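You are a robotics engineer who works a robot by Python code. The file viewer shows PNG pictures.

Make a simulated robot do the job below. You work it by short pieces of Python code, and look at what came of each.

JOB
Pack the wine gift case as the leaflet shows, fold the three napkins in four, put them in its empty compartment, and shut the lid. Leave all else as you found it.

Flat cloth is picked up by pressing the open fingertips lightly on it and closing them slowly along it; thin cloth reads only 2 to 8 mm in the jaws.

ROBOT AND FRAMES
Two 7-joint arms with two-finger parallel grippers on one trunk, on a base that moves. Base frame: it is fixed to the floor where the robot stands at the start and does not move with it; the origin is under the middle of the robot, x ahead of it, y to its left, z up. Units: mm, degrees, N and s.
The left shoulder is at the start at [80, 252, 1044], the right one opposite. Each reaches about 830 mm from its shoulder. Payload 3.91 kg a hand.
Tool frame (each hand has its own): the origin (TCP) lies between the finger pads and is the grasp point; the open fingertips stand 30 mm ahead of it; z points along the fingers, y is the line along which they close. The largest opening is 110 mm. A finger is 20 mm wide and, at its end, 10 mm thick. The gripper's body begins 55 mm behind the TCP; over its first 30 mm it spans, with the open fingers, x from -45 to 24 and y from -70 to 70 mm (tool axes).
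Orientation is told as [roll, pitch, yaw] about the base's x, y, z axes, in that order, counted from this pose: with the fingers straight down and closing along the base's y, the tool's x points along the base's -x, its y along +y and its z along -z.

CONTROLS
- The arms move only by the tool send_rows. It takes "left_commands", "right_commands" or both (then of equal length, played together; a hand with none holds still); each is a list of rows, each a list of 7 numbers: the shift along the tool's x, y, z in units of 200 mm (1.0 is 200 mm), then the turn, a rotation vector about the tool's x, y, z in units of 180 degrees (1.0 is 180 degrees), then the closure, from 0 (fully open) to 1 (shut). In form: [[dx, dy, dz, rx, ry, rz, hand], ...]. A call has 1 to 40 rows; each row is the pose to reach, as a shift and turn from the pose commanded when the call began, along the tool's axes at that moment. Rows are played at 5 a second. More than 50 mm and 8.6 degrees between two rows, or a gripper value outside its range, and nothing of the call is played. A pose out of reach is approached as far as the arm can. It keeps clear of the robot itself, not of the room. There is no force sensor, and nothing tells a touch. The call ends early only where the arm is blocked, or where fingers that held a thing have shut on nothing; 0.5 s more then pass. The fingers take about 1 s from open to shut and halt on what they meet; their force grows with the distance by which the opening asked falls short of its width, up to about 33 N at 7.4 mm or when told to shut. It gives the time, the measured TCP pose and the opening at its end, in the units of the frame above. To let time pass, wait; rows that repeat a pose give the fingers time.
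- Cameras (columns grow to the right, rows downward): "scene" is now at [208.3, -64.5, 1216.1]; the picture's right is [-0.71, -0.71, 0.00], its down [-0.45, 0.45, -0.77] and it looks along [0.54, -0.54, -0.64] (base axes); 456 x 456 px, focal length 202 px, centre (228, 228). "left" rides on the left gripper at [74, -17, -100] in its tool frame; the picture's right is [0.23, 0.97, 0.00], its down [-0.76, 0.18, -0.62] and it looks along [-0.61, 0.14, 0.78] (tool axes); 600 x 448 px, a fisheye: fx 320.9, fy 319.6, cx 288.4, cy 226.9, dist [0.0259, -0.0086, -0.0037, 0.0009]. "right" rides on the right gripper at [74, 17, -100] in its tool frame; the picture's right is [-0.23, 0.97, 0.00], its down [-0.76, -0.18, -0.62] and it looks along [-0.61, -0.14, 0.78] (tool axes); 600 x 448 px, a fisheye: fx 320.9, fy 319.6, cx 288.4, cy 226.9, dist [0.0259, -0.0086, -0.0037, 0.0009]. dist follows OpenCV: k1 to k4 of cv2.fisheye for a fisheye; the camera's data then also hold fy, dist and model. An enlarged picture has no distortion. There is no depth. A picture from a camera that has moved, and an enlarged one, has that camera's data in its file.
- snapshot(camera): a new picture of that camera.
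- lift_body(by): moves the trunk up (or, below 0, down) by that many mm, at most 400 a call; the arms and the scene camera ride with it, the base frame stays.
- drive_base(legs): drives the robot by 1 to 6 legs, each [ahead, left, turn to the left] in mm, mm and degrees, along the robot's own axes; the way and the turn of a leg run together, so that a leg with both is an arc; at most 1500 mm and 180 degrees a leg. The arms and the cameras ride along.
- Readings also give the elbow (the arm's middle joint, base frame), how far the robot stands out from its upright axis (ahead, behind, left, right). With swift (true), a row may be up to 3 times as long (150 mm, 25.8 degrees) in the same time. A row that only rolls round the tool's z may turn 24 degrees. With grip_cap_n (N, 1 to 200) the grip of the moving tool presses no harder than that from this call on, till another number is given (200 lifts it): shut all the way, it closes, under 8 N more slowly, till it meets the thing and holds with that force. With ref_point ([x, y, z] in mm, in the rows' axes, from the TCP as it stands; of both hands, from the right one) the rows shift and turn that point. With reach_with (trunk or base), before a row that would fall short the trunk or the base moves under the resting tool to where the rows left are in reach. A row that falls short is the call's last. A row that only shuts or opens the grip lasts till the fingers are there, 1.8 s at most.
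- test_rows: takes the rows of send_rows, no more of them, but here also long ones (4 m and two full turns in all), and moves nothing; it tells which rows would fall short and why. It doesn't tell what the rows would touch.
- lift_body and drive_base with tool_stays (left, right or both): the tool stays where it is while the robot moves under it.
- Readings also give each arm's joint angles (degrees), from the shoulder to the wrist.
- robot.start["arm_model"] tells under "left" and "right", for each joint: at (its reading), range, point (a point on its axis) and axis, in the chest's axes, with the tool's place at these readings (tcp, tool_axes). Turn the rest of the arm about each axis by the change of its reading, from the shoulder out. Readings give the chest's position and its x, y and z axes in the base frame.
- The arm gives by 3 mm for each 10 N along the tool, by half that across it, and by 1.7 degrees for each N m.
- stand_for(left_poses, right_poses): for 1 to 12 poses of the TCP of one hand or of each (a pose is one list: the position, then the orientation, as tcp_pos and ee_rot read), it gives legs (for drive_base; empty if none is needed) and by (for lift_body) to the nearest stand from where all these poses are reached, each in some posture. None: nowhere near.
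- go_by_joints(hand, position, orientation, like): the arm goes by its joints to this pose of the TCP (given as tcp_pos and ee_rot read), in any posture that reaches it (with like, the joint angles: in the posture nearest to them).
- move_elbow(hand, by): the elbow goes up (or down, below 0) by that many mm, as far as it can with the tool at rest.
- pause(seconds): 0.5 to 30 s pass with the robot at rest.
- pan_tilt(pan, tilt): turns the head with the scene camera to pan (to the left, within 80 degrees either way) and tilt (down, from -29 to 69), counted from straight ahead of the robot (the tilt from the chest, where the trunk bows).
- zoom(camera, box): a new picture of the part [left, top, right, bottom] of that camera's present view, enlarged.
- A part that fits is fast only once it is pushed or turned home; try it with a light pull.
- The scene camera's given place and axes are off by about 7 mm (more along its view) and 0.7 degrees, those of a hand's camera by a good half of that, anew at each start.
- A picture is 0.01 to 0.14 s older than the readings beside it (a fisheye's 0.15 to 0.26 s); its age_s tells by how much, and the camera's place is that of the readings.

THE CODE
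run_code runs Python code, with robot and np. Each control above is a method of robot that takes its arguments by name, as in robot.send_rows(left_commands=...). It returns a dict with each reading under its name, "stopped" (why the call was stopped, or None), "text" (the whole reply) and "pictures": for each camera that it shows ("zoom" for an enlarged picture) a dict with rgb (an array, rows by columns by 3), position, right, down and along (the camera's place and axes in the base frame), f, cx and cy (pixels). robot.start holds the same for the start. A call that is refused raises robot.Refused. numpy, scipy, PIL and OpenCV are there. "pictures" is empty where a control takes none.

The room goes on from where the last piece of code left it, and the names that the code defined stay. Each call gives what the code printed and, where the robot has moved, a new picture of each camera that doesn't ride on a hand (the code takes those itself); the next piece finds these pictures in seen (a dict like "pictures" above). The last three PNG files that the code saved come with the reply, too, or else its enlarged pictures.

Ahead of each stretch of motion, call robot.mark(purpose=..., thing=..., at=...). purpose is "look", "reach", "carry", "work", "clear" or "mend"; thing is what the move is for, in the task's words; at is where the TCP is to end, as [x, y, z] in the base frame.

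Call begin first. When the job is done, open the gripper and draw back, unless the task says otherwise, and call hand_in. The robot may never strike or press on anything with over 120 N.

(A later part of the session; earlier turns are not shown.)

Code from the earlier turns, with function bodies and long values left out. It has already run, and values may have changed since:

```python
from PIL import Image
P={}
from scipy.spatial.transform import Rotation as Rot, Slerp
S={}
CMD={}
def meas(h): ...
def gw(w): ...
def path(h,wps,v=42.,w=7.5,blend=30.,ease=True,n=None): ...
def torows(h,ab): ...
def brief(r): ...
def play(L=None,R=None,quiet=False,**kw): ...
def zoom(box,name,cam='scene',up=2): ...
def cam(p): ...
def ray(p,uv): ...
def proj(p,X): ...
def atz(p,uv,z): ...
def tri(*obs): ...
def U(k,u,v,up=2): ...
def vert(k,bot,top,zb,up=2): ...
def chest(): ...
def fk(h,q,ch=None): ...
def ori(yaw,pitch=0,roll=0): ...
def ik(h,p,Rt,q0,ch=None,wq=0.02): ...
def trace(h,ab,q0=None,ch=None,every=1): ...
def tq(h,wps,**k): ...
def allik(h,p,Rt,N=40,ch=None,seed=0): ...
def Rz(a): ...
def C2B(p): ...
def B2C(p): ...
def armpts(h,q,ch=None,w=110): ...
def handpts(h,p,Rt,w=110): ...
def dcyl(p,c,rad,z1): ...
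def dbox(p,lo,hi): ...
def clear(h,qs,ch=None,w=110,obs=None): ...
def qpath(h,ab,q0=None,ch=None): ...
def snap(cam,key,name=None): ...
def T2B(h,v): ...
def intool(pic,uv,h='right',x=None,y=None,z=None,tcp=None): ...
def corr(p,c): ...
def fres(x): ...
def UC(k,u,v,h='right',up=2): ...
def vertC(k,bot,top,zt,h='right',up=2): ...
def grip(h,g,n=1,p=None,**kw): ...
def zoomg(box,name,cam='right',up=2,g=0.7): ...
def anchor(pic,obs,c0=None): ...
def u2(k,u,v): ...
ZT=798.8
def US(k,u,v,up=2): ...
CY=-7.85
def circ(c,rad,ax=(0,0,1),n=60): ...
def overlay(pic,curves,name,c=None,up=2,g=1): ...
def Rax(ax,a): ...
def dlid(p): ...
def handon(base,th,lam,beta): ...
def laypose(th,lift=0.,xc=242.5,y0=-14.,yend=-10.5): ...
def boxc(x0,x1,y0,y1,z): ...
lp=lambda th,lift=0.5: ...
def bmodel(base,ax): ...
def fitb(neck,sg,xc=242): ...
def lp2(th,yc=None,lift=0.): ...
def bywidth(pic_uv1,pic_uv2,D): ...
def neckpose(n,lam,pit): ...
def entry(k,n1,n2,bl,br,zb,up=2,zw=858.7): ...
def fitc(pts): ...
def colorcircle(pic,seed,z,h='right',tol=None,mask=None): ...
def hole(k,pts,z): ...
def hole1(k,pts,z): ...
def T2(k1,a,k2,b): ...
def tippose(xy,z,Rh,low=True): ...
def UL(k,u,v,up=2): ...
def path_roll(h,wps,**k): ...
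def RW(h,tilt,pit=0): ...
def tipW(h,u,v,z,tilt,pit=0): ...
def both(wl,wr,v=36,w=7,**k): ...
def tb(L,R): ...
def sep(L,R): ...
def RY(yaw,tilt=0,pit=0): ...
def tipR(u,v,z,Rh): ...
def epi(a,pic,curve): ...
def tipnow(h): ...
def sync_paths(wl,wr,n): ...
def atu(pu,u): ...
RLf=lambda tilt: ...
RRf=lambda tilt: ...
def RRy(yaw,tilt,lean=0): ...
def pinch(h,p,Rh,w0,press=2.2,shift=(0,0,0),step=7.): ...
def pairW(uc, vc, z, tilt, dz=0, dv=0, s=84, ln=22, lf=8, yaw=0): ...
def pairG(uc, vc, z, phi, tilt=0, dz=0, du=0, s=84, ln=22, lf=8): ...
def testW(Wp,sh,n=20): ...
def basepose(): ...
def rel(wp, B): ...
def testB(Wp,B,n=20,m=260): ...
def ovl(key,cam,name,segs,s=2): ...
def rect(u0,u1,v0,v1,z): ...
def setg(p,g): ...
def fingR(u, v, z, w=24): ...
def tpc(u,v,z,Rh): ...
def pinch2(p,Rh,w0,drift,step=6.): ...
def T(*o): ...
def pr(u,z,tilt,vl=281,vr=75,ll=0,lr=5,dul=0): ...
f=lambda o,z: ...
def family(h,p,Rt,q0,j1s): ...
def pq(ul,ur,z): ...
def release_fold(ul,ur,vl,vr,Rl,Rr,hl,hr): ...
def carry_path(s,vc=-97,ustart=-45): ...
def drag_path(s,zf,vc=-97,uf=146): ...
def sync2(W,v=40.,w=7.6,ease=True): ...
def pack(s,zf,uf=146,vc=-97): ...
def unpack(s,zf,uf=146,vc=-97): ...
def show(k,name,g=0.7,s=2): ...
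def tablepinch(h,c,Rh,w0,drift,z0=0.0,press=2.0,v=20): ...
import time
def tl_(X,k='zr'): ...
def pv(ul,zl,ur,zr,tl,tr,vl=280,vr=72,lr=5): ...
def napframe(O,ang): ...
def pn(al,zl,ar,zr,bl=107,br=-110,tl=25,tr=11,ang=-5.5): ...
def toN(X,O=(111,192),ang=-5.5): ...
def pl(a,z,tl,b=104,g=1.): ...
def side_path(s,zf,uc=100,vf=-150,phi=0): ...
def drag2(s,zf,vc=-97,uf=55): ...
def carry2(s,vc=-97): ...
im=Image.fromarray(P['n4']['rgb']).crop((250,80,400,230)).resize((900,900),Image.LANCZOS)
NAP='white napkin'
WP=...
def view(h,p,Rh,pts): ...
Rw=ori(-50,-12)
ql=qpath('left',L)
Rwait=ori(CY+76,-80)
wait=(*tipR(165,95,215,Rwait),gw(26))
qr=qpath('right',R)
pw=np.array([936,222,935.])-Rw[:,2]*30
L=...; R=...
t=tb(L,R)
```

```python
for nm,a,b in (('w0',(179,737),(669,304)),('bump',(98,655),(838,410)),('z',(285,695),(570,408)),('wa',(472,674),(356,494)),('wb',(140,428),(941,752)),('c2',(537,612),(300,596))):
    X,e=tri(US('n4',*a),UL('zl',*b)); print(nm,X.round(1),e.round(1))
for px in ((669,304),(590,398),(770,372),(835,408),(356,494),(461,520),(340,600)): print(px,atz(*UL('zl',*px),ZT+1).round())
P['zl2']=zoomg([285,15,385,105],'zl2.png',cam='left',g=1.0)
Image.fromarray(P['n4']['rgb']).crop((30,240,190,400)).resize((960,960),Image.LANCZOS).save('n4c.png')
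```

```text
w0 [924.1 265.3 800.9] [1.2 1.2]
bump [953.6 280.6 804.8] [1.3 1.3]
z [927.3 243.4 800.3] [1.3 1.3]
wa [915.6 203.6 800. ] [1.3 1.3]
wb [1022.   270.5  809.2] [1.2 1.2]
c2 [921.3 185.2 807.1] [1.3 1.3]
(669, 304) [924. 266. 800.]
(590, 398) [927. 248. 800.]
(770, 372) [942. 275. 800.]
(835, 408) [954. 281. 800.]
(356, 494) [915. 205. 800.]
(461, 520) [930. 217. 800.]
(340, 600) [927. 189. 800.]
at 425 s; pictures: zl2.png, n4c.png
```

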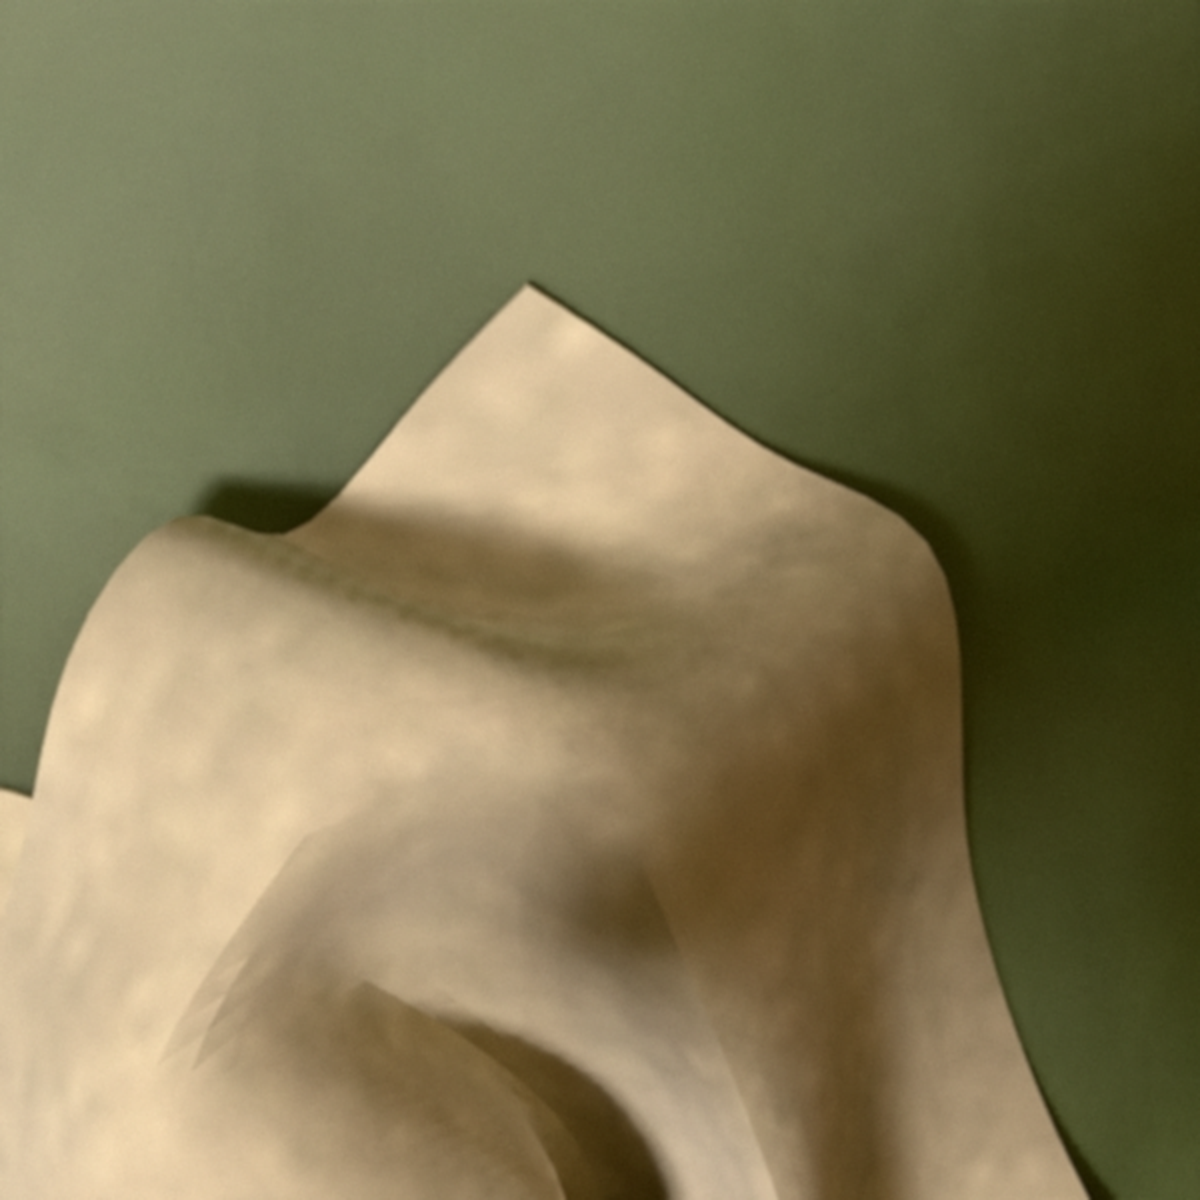

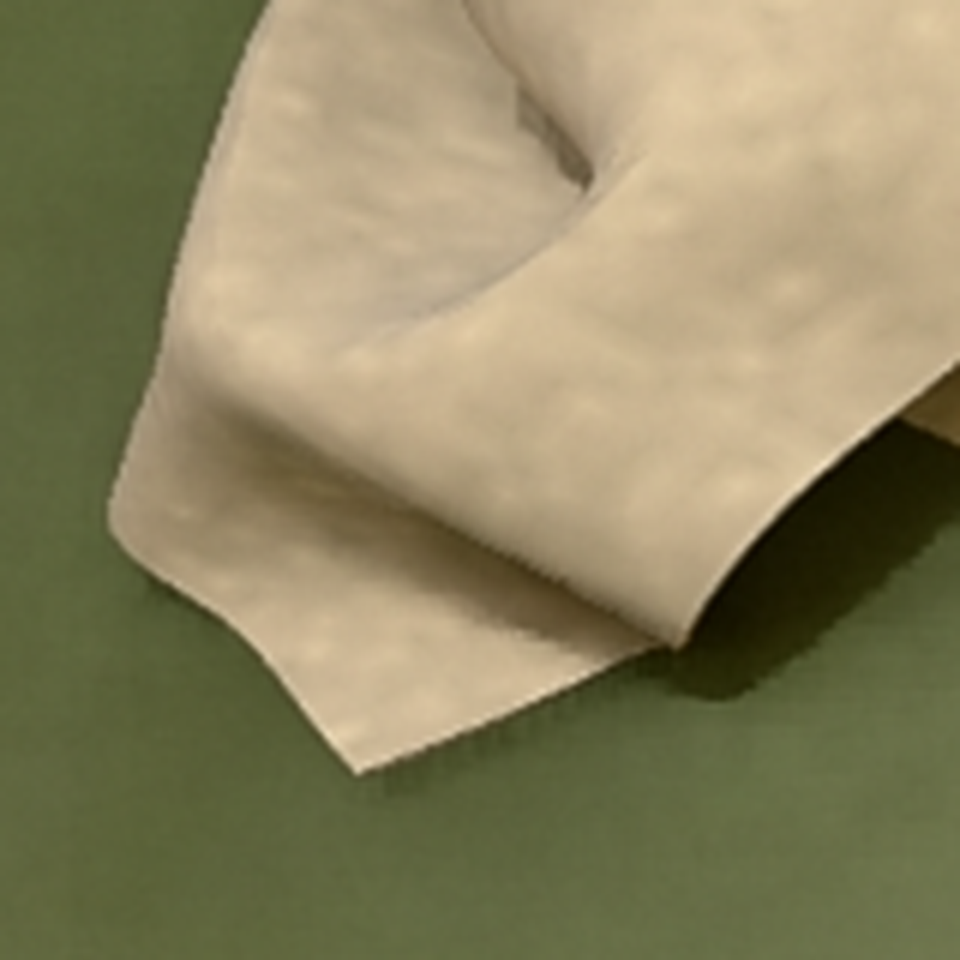

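```python
psi=-77; a_=np.array([np.cos(np.radians(psi)),np.sin(np.radians(psi)),0]); b_=np.array([-a_[1],a_[0],0])
Rp=Rax(a_,2.5)@ori(psi,-2); c=np.array([924,265.7,0])+12*a_+20*b_; g=gw(27)
pp=tippose(c[:2],ZT+5,Rp)
L=path('left',[(pp+[-2,0,45],Rp,g),(pp,Rp,g)],v=30,blend=20)
t=robot.test_rows(left_commands=torows('left',L))['text']; print(c,len(L),t,np.round(qpath('left',L)[-1]))
robot.mark(purpose='reach',thing=NAP,at=list(pp-[0,0,5]))
if 'every row' in t: r=play(L=L)
print(meas('left')[0]-pp); P['zl']=zoomg([200,100,380,240],'zl.png',cam='left',g=1.0)
```

```text
[946.2 258.5   0. ] 7 every row is in reach [104.  59. -84.  64.  86. -78. -56.]
t=426.7 stopped=None
 left: [944.4 259.5 834. ] [  2.5  -1.9 -77.1] w=26.0 q=[103.2  58.6 -83.2  63.7  85.8 -78.  -55.7] elb=[ 642.   345.9 1073.1]
 right: [ 654.2 -383.2 1003.7] [ -0.1 -27.8  84.4] w=23.9 q=[106.6  49.7 -66.  106.8 -73.4  86.4 136.6] elb=[ 397. -633. 1086.]
[-0.3  0.3 -0.1]
at 427 s; pictures: scene, zl.png
```

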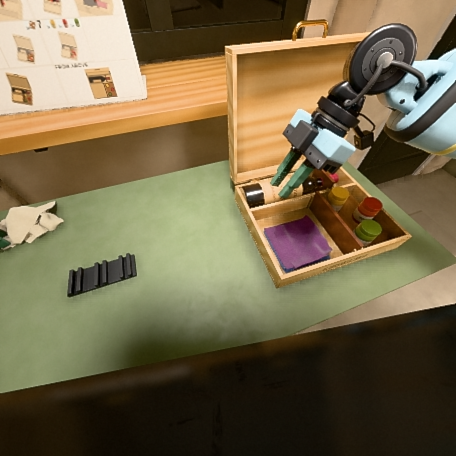

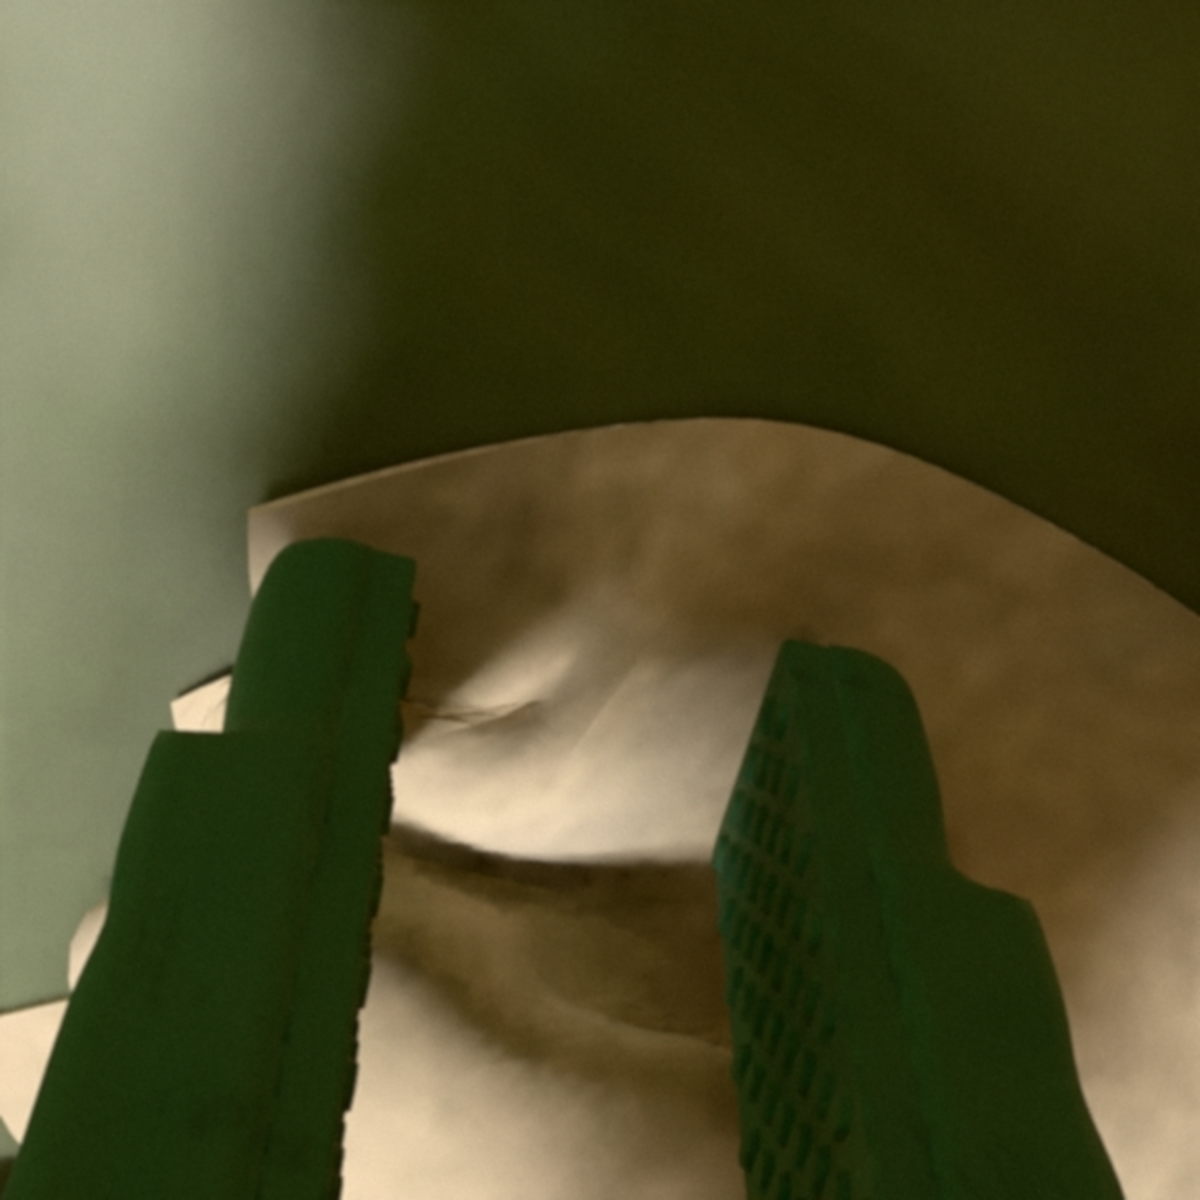

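```python
for z in (1,3,5): print(z,tl_(atz(*UL('zl',250,510),ZT+z),'zl'))
print(tl_(atz(*UL('zl',415,560),ZT+4.3),'zl'))
```

```text
1 [  9.9 -24.7  32.8]
3 [ 10.9 -24.5  30.8]
5 [ 11.9 -24.4  28.8]
[ 10.1 -12.5  30.1]
at 427 s; pictures: none, as the robot has not moved
```

```python
c2=c-5*b_+1*a_
pp=tippose(c2[:2],ZT+0.8,Rp)
play(L=[(tippose(c2[:2],ZT+3.5,Rp),Rp,g),(pp,Rp,g)],quiet=True); d=(meas('left')[0]-pp)[2]; print('give',d)
for i in range(2):
    if d>=1.5: break
    pp=pp-[0,0,max(1.1,2.0-max(d,0)) if d>0.8 else 2.0]; play(L=[(pp,Rp,g)],quiet=True); d=(meas('left')[0]-pp)[2]; print('give',d)
robot.mark(purpose='work',thing=NAP,at=list(pp))
rows=[(pp+b_*dd_,Rp,gw(w_)) for dd_,w_ in ((2,22),(4,17),(6,12),(7.5,7),(9,0),(10.2,0))]
r=play(L=rows); P['zl']=zoomg([200,100,380,240],'zl.png',cam='left',g=0.9)
```

```text
give 0.9981483468932311
give 1.998148346893231
t=429.1 stopped=None
 left: [949.2 259.8 830.6] [  2.3  -2.2 -77.1] w=1.8 q=[102.8  57.3 -82.7  61.   86.2 -77.9 -57.3] elb=[ 645.   341.  1070.1]
 right: [ 653.9 -383.4 1003.7] [ -0.1 -27.9  84.4] w=23.9 q=[106.6  49.7 -66.1 106.8 -73.4  86.4 136.6] elb=[ 396.9 -633.  1084.9]
at 429 s; pictures: scene, zl.png
```

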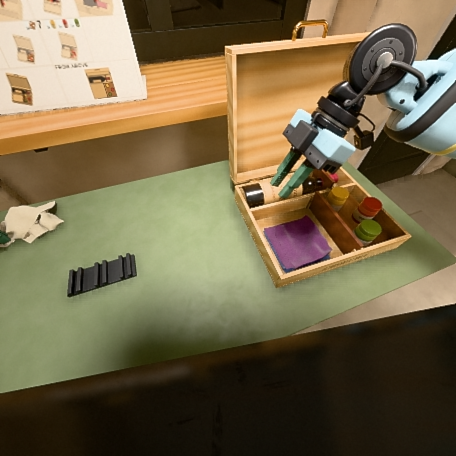

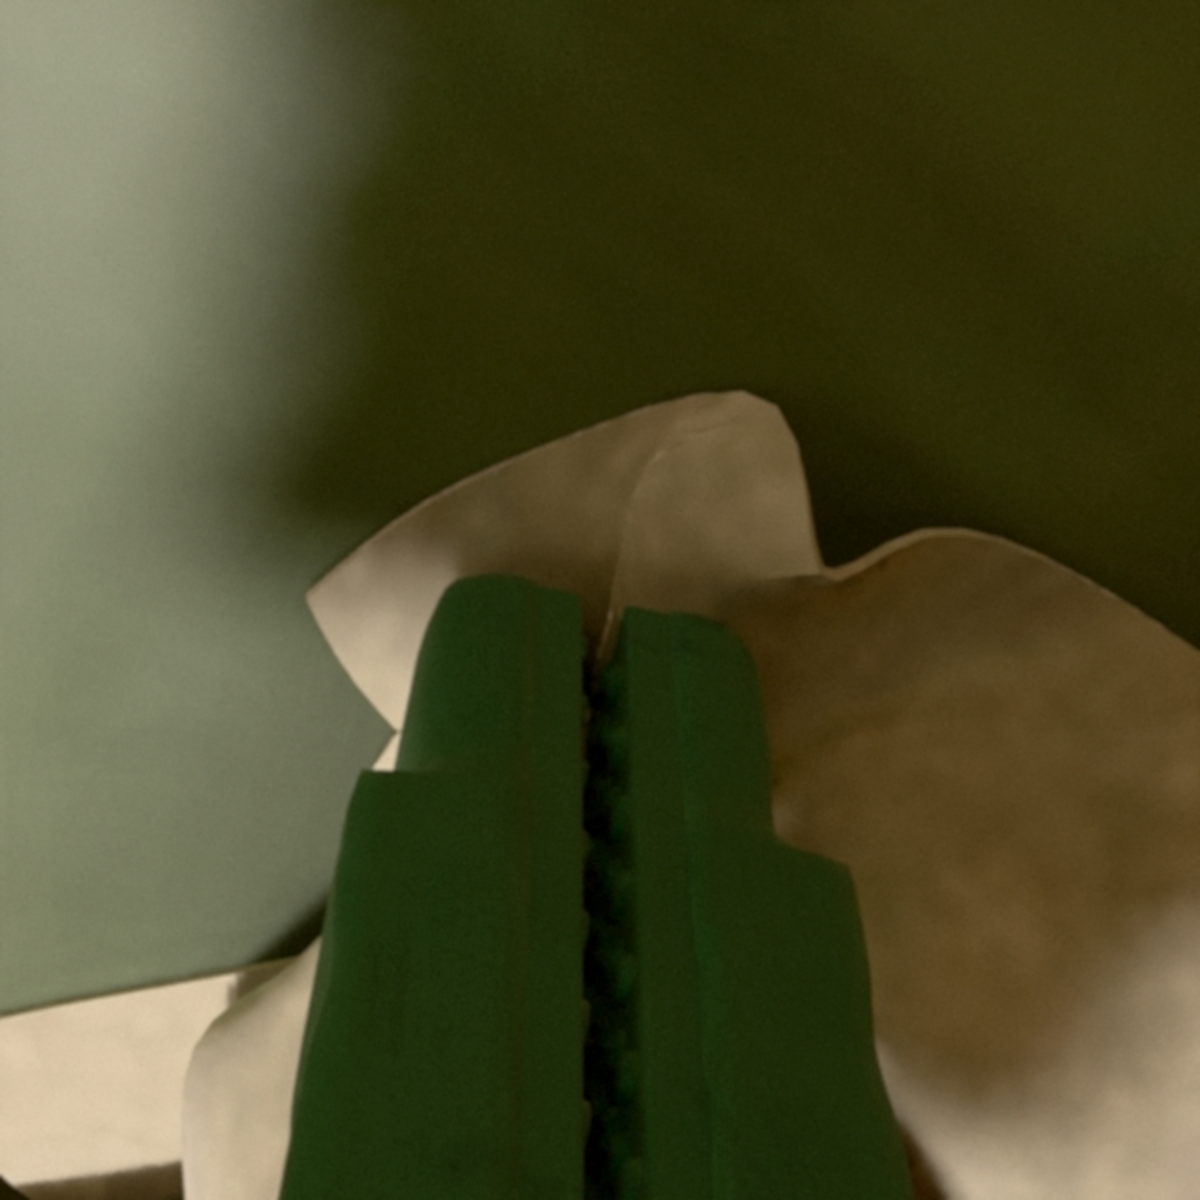

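```python
p0=CMD['left']['p']; Rh=RY(-90,0,-10)
wl=[(p0+[-4,-6,90],ori(-78,-4),1.),(p0+[-30,-45,290],ori(-82,-10),1.),(*tipR(240,450,395,RY(-84,0,-12)),1.),(*tipR(190,285,400,Rh),1.)]
wr=[(*tipR(152,30,205,RY(86,0,-54)),gw(26)),(*tipR(165,80,215,ori(CY+78,-78)),gw(26))]
L,R=both(wl,wr,v=40,blend=50); t=tb(L,R); print(len(L),t); qr=qpath('right',R); print([round(fk('right',q)[2][3][2]) for q in qr]); ql=qpath('left',L); print(np.round(ql[-1])); print(B2C(fk('right',qr[-1])[2][3]))
robot.mark(purpose='carry',thing=NAP,at=list(L[-1][0]))
if 'every row' in t: r=play(L=L,R=R)
P['z0']=zoom([0,50,220,270],'z0.png'); snap('right','r0'); ovl('r0','right','b.png',[]); snap('left','l0'); ovl('l0','left','a.png',[])
```

```text
18 every row is in reach
[1083, 1080, 1076, 1072, 1067, 1063, 1058, 1052, 1047, 1041, 1034, 1028, 1021, 1013, 1005, 997, 991, 988]
[ 144.   34.  -76.   87.  117. -109.  -18.]
[-114.6 -317.5  189.1]
t=433.3 stopped=None
 left: [ 750.2  -59.1 1228.6] [  0.2 -10.  -97.8] w=1.7 q=[ 148.2   34.7  -81.    87.2  119.3 -106.4  -19.6] elb=[ 666.1  231.  1269.9]
 right: [ 687.1 -291.3 1020.4] [  1.1 -78.1  69. ] w=23.9 q=[ 81.4  48.7 -53.6 111.7 -56.3  42.5 127.7] elb=[ 366.1 -621.9  992. ]
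at 434 s; pictures: scene, z0.png, b.png, a.png
```

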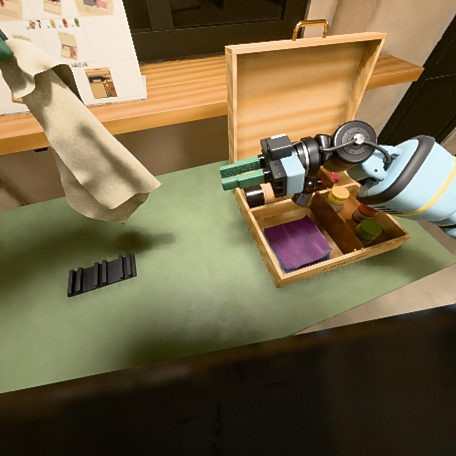

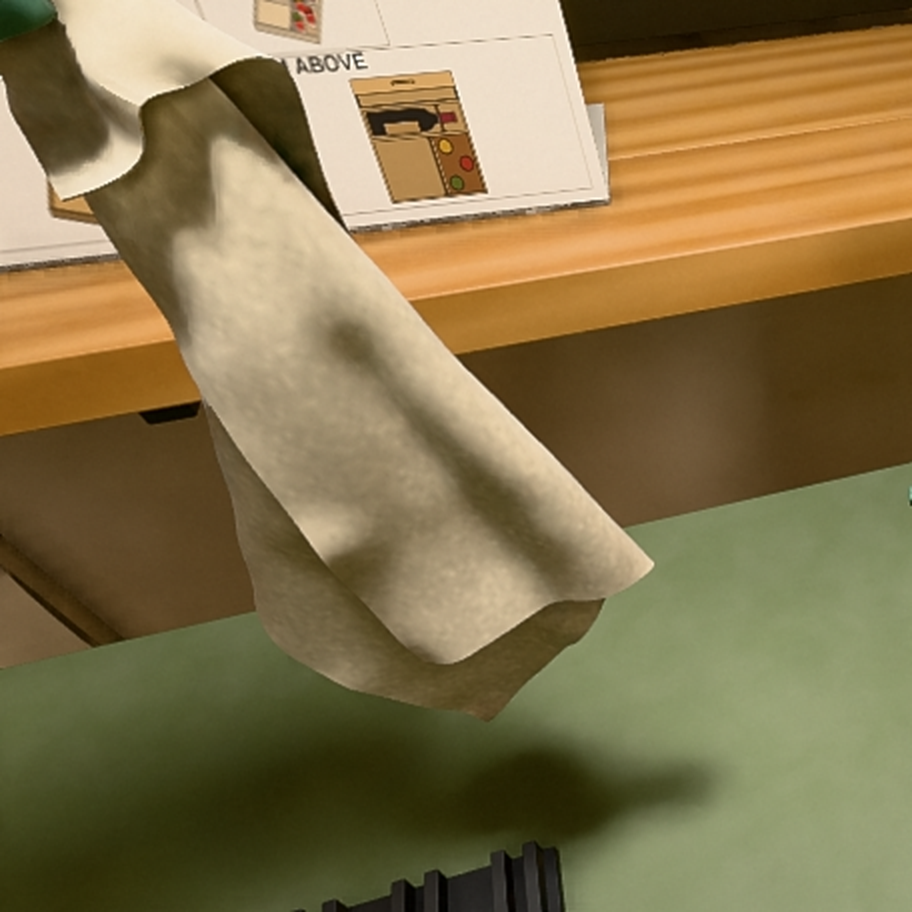

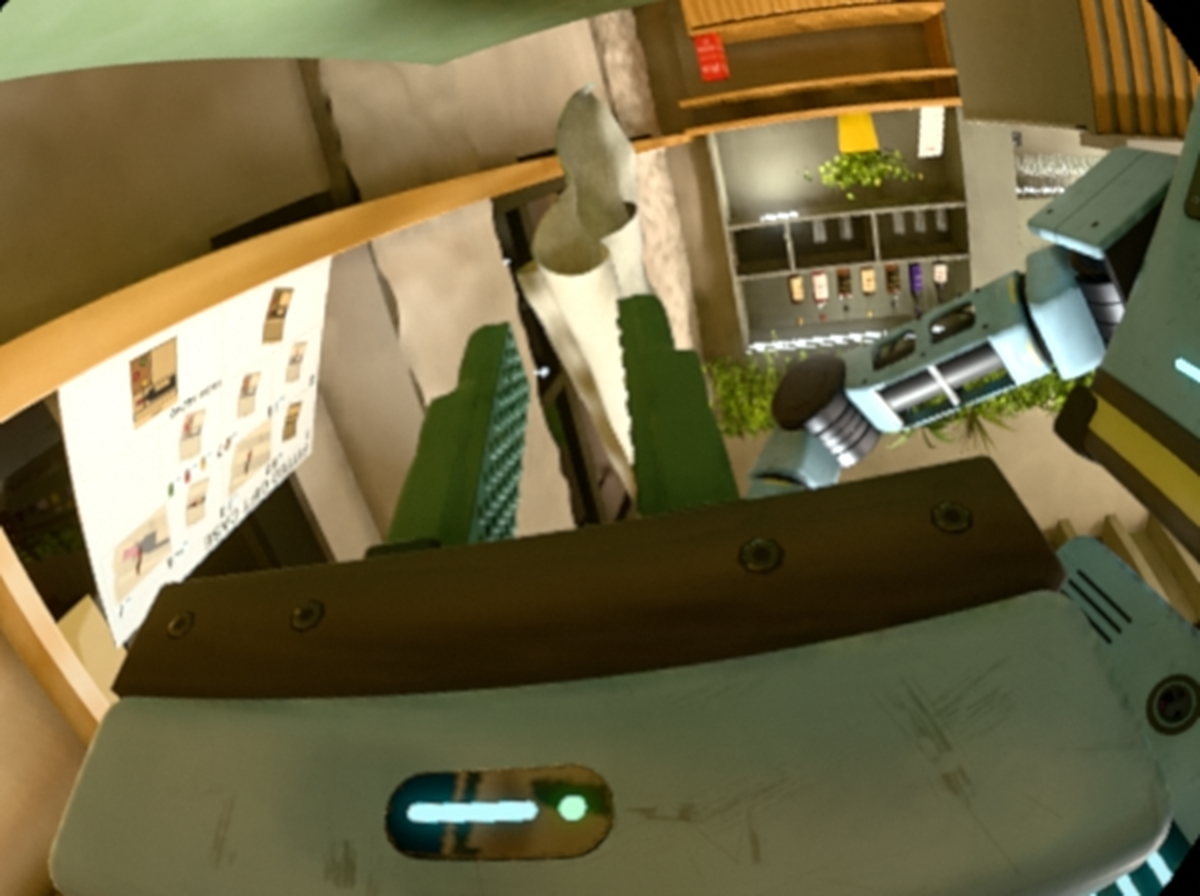

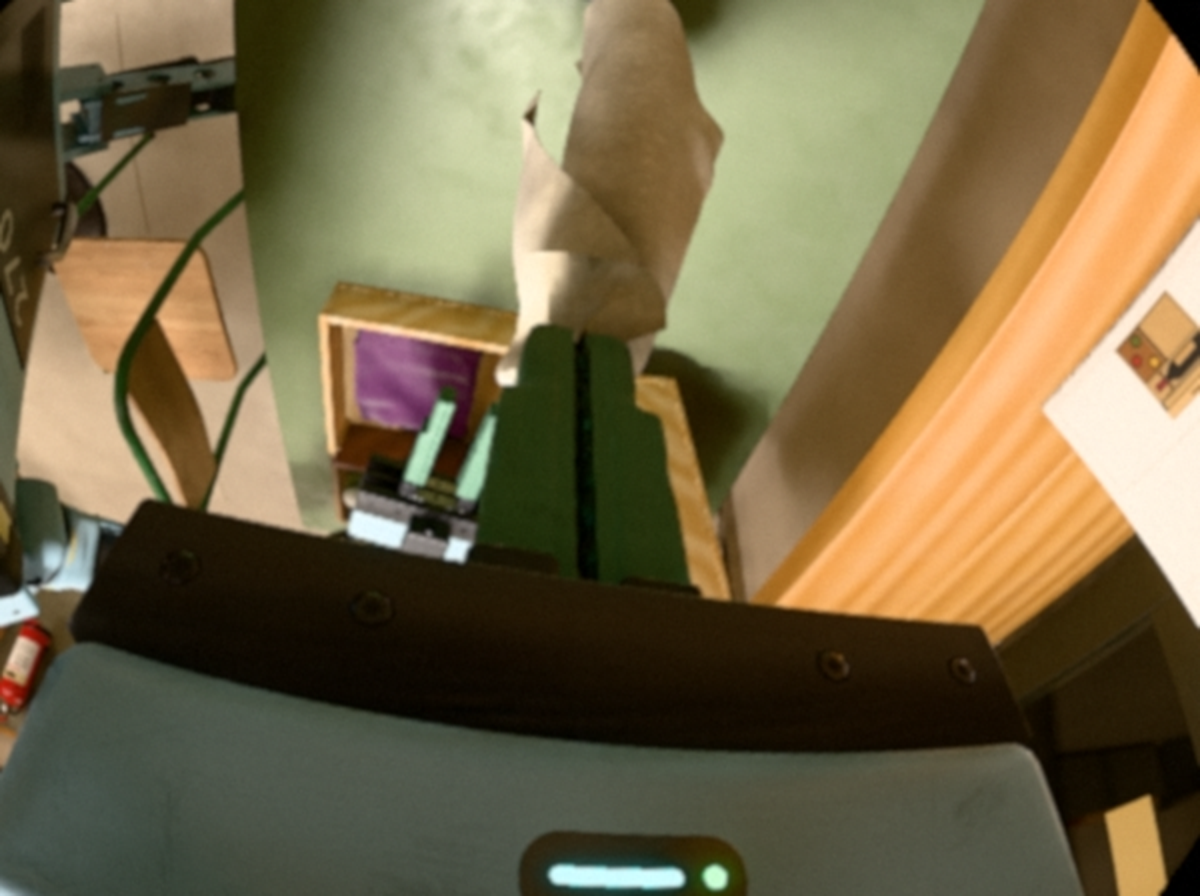

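```python
P['z1']=zoom([50,130,180,240],'z1.png'); P['zr']=zoomg([220,30,370,270],'zr.png',cam='right',g=1.1); P['zl']=zoomg([220,0,400,200],'zl.png',cam='left',g=1.0)
print(T(US('z0',654,565),UC('r0',519,272)))
```

```text
(array([209.9, 190.4, 205. ]), array([10.7, 10.7]))
at 438 s; pictures: z1.png, zr.png, zl.png
```

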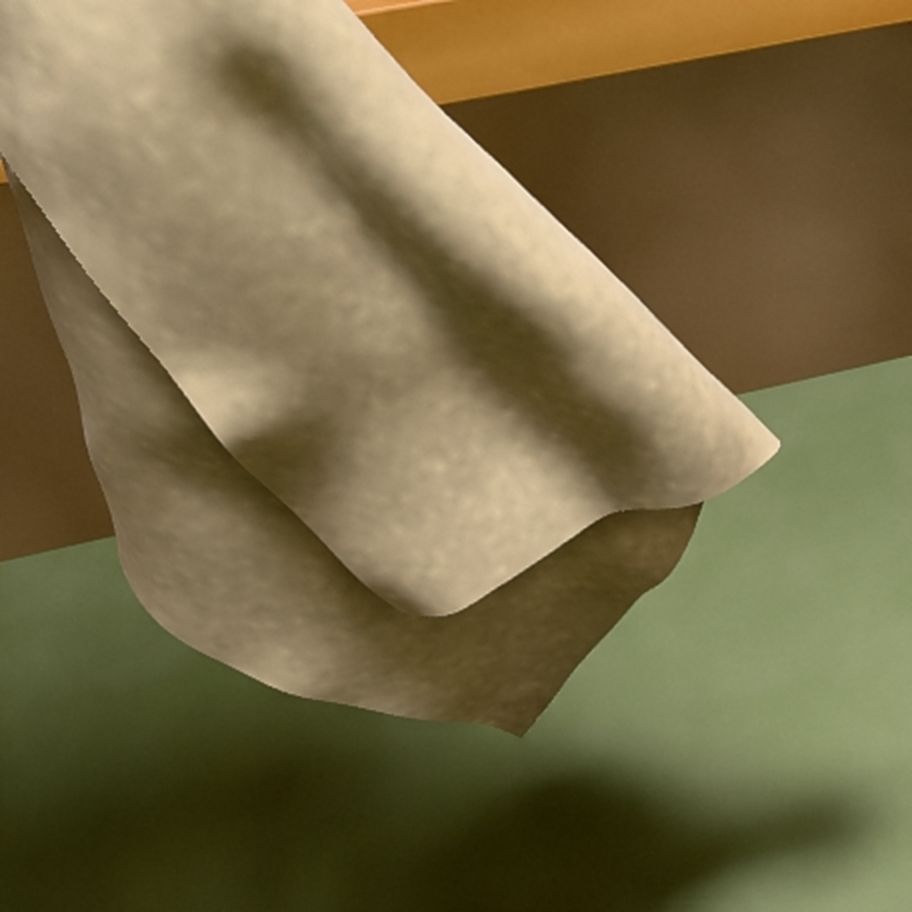

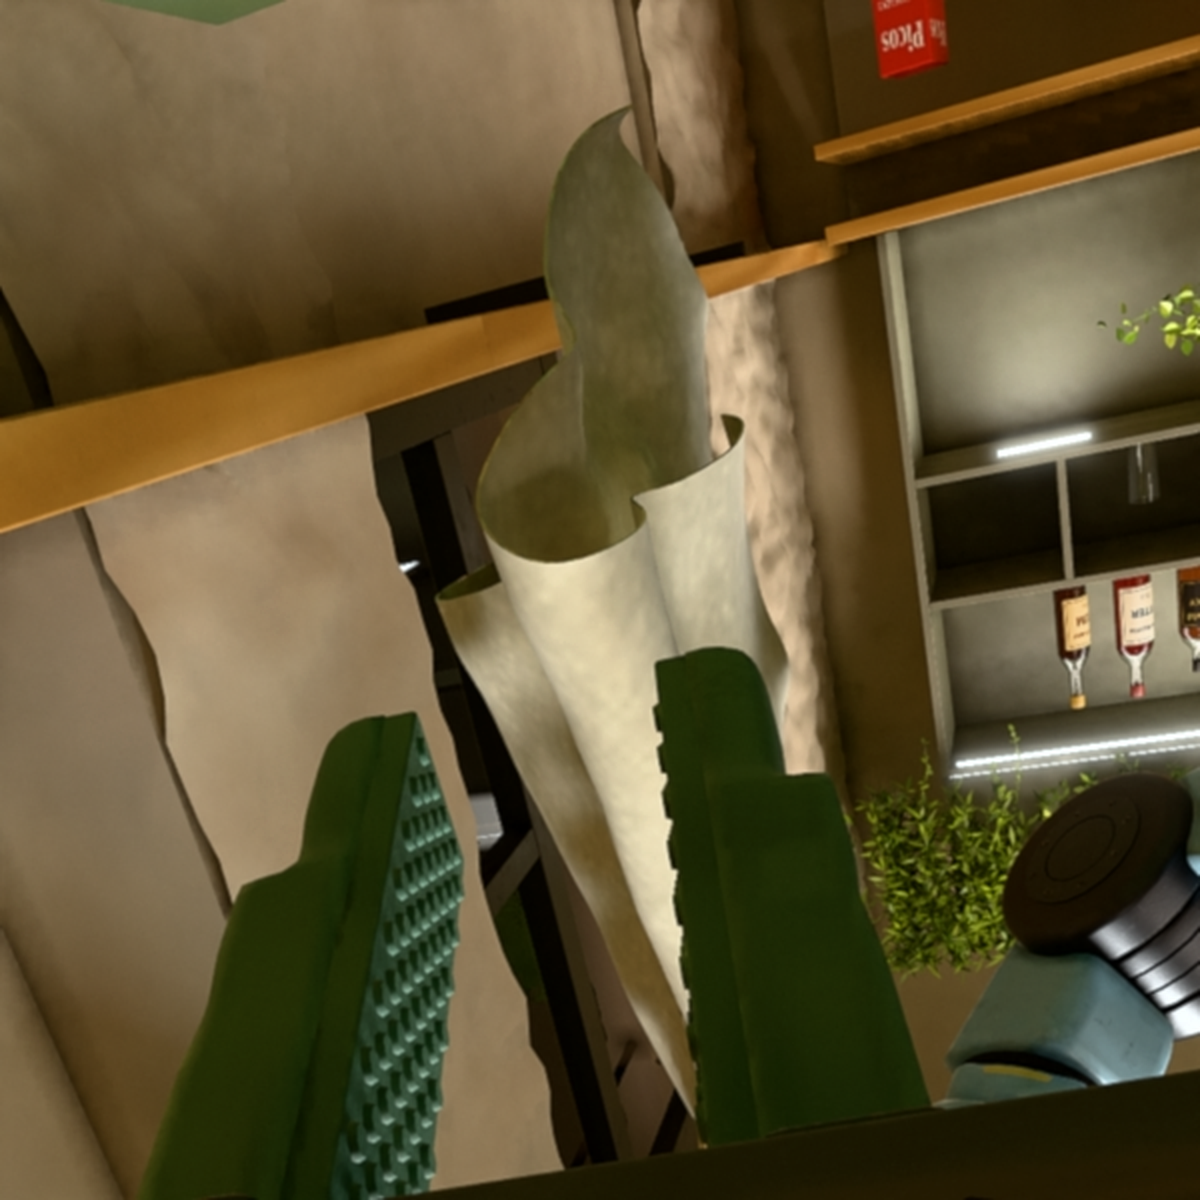

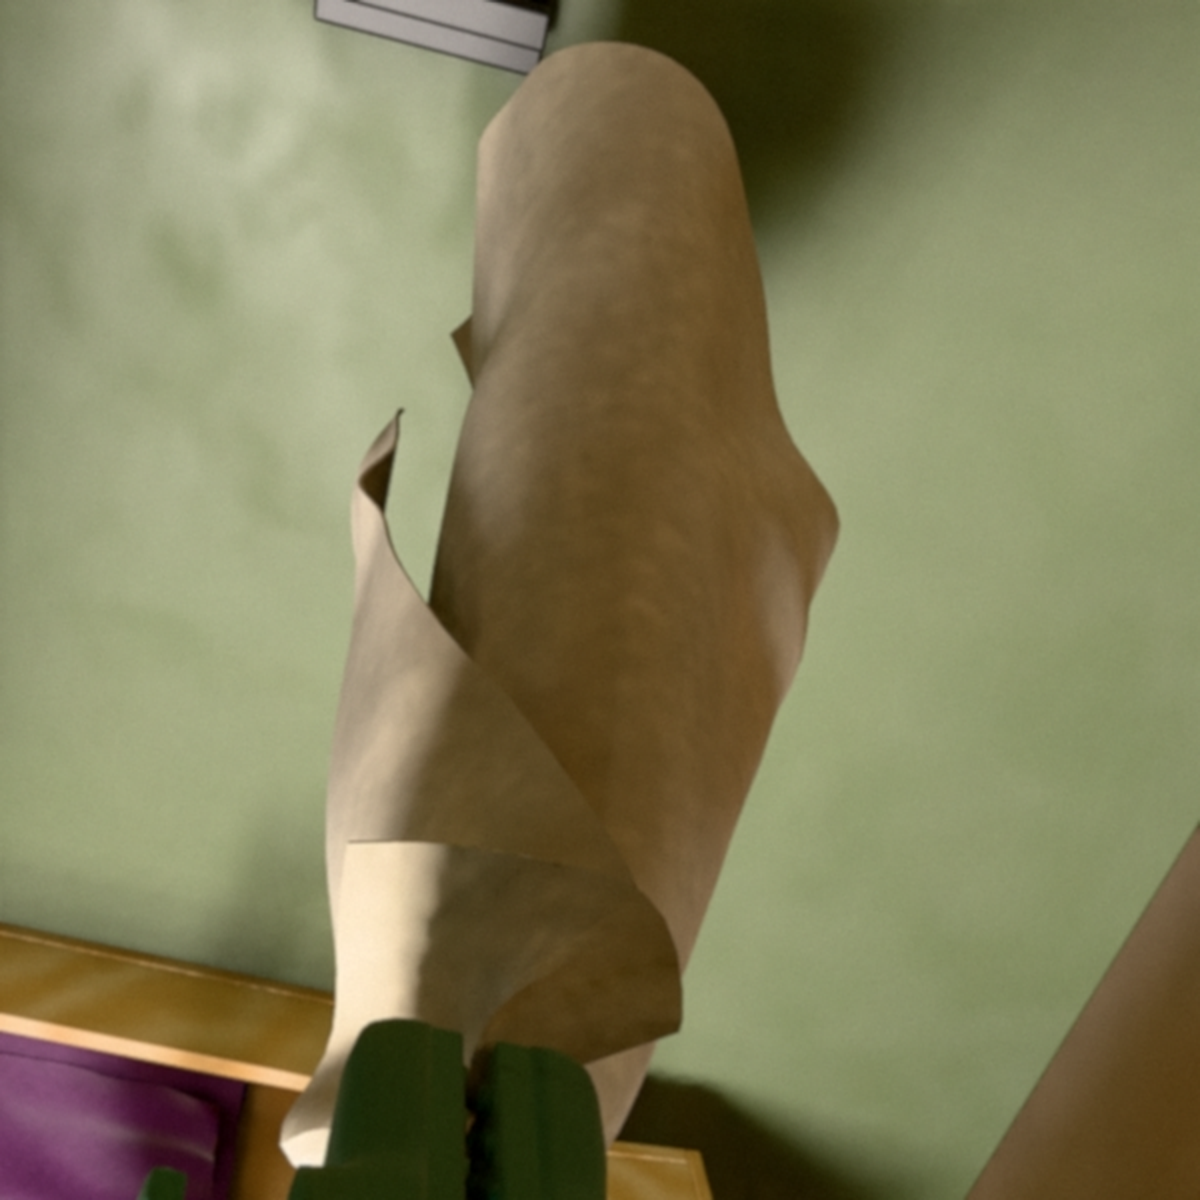

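```python
P['z1']=zoom([50,130,180,240],'z1.png'); P['zr']=zoomg([220,30,370,270],'zr.png',cam='right',g=1.1); P['zl']=zoomg([220,0,400,200],'zl.png',cam='left',g=1.0)
print('corner',T(US('z1',440,615),UC('zr',724,416),UL('zl',402,410)),T(UC('zr',724,416),UL('zl',402,410)))
print('bottom',T(US('z1',521,737),UC('zr',630,107),UL('zl',452,333)))
print(S['time'] if 'time' in S else list(S))
```

```text
corner (array([174. , 280.1, 197.9]), array([3.9, 2.6, 4.6])) (array([174.2, 285.1, 200.6]), array([1.8, 1.8]))
bottom (array([182.3, 281.6, 136.7]), array([0.8, 2.5, 2.7]))
['stopped', 'text', 'time_s', 'left_tcp_pos', 'left_ee_rot', 'left_grip_width', 'left_joint angles', 'left_elbow', 'right_tcp_pos', 'right_ee_rot', 'right_grip_width', 'right_joint angles', 'right_elbow', "left joints allow a turn about the tool's z of", "right joints allow a turn about the tool's z of", 'trunk travel left (down, up)', 'robot x, y, heading', 'stands out', 'chest position', 'chest axes', 'head pan, tilt']
at 438 s; pictures: z1.png, zr.png, zl.png
```

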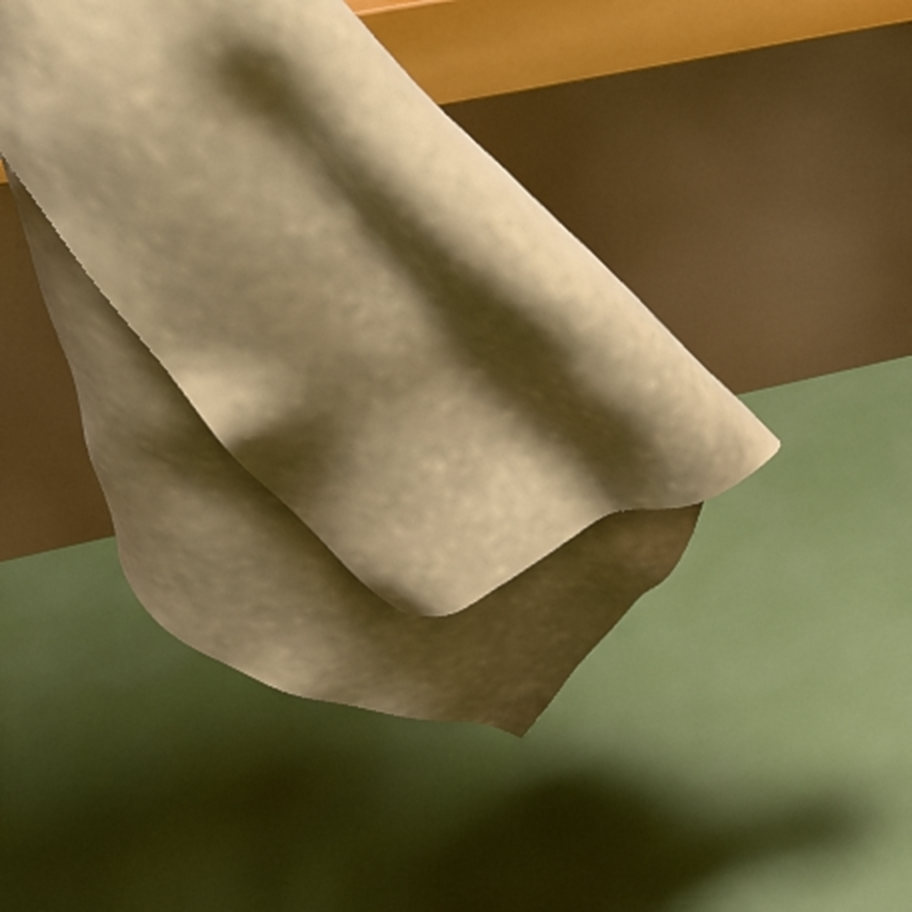

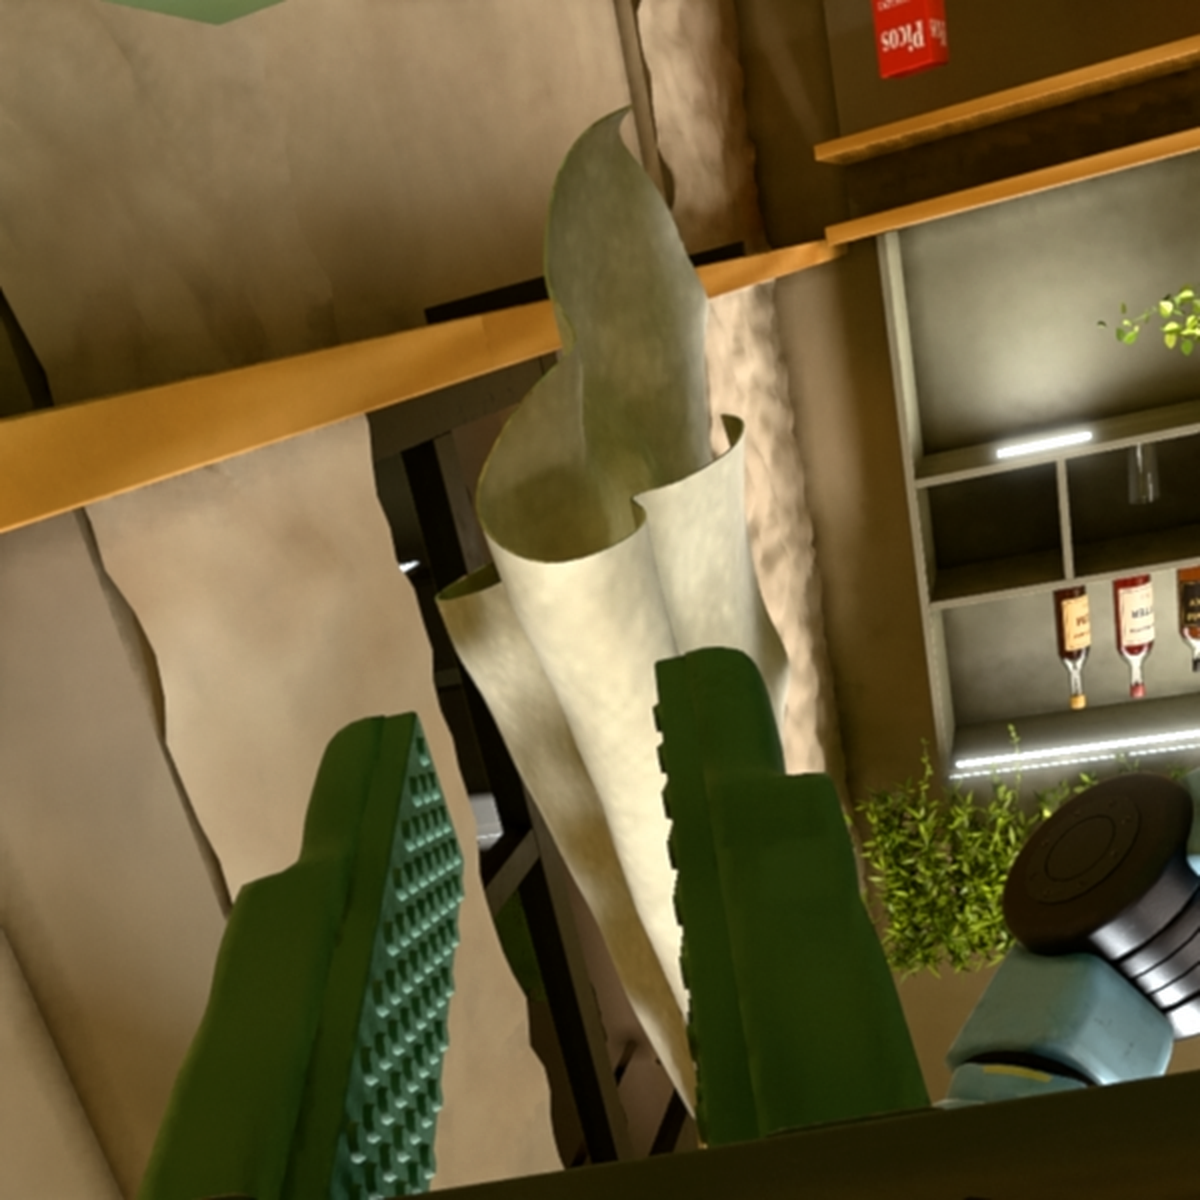

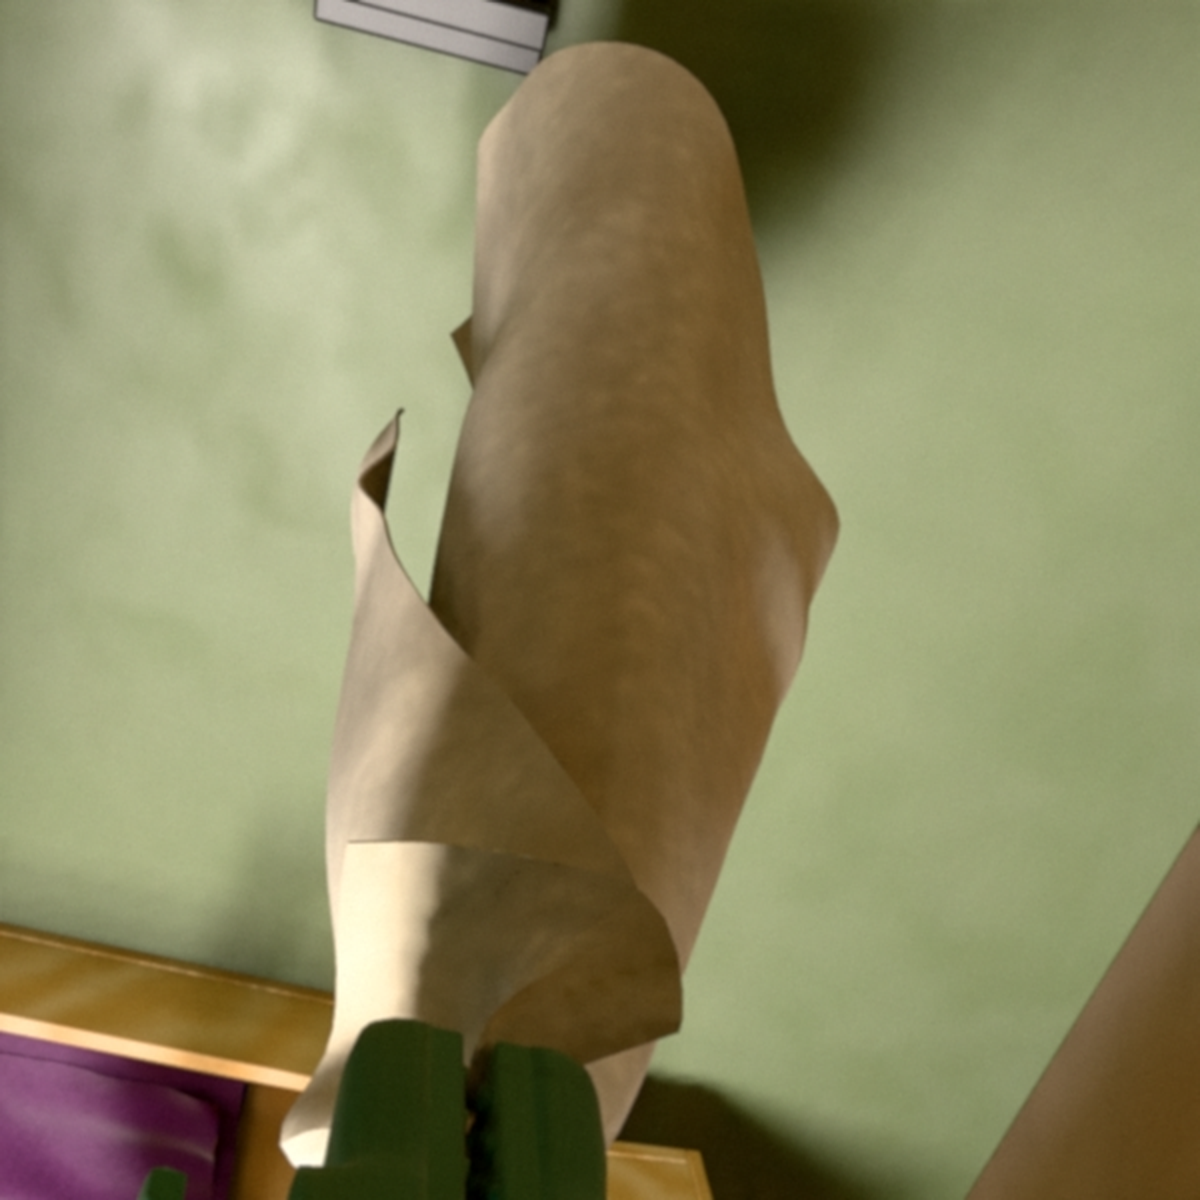

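```python
p0=CMD['left']['p']; R0=CMD['left']['R']
n=12; wt=np.array([.4,.8]+[1]*7+[.8,.5,.25]); an=np.cumsum(wt)/wt.sum()*150
L=[(p0,R0@Rot.from_euler('z',-a,degrees=True).as_matrix(),1.) for a in an]
R=path('right',[(*tipR(178,170,219,ori(CY+78,-82)),gw(24))],n=n)
t=tb(L,R); print(t,np.round(qpath('left',L)[-1]),[round(fk('right',q)[2][3][2]) for q in qpath('right',R)])
robot.mark(purpose='reach',thing=NAP,at=list(tipR(200,275,218,ori(CY+78,-82))[0]))
if 'every row' in t: r=play(L=L,R=R)
import time; time.sleep(1.5)
P['z1']=zoom([50,120,180,240],'z1.png'); P['zr']=zoomg([200,30,400,270],'zr.png',cam='right',g=1.1); P['zl']=zoomg([200,0,400,200],'zl.png',cam='left',g=1.0)
```

```text
every row is in reach [ 165.   34. -107.   87.  133.  -94.  121.] [994, 996, 1000, 1005, 1012, 1040, 1067, 1084, 1095, 1103, 1106, 1107]
Traceback (most recent call last):
  File "code262", line 7, in <module>
    if 'every row' in t: r=play(L=L,R=R)
                           ~~~~^^^^^^^^^
  File "code4", line 69, in play
    r=robot.send_rows(**{k+'_commands':torows(k,v[i:i+40]) for k,v in ab.items()},**kw); upd(r)
Refused: row 3 steps farther than a row can; nothing moved
at 438 s; pictures: scene
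```

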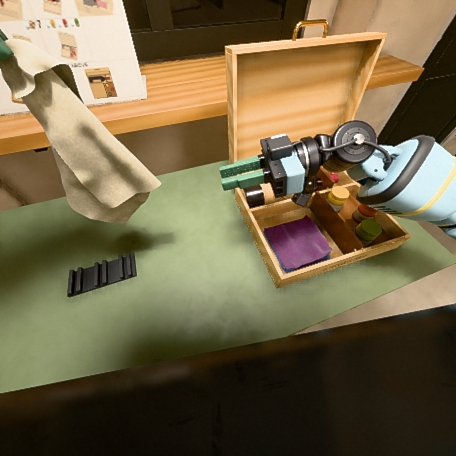

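```python
n=20; wt=np.array([.5,.9]+[1]*16+[.7,.35]); an=np.cumsum(wt)/wt.sum()*150
L=[(p0,R0@Rot.from_euler('z',-a,degrees=True).as_matrix(),1.) for a in an]
R=path('right',[(*tipR(178,170,219,ori(CY+78,-82)),gw(24))],n=n)
t=tb(L,R); print(t,np.diff(an).max())
if 'every row' in t: r=play(L=L,R=R)
time.sleep(2.5) if 'time' in dir() else None
P['z1']=zoom([50,120,180,240],'z1.png'); P['zr']=zoomg([200,30,400,270],'zr.png',cam='right',g=1.1); P['zl']=zoomg([200,0,400,200],'zl.png',cam='left',g=1.0)
```

```text
every row is in reach 8.130081300813018
t=442.1 stopped=None
 left: [ 750.7  -58.6 1228.7] [-5.3  8.6 51.7] w=1.8 q=[159.4  34.8 -97.8  87.2 127.7 -98.2 124.6] elb=[ 639.   239.8 1309.1]
 right: [ 707.2 -202.1 1022.6] [ 80.7   6.4 -30.8] w=23.9 q=[ 116.4   42.7 -100.2  117.9    6.4    0.8  173.4] elb=[ 435.  -611.1 1107.3]
at 442 s; pictures: scene, z1.png, zr.png, zl.png
```

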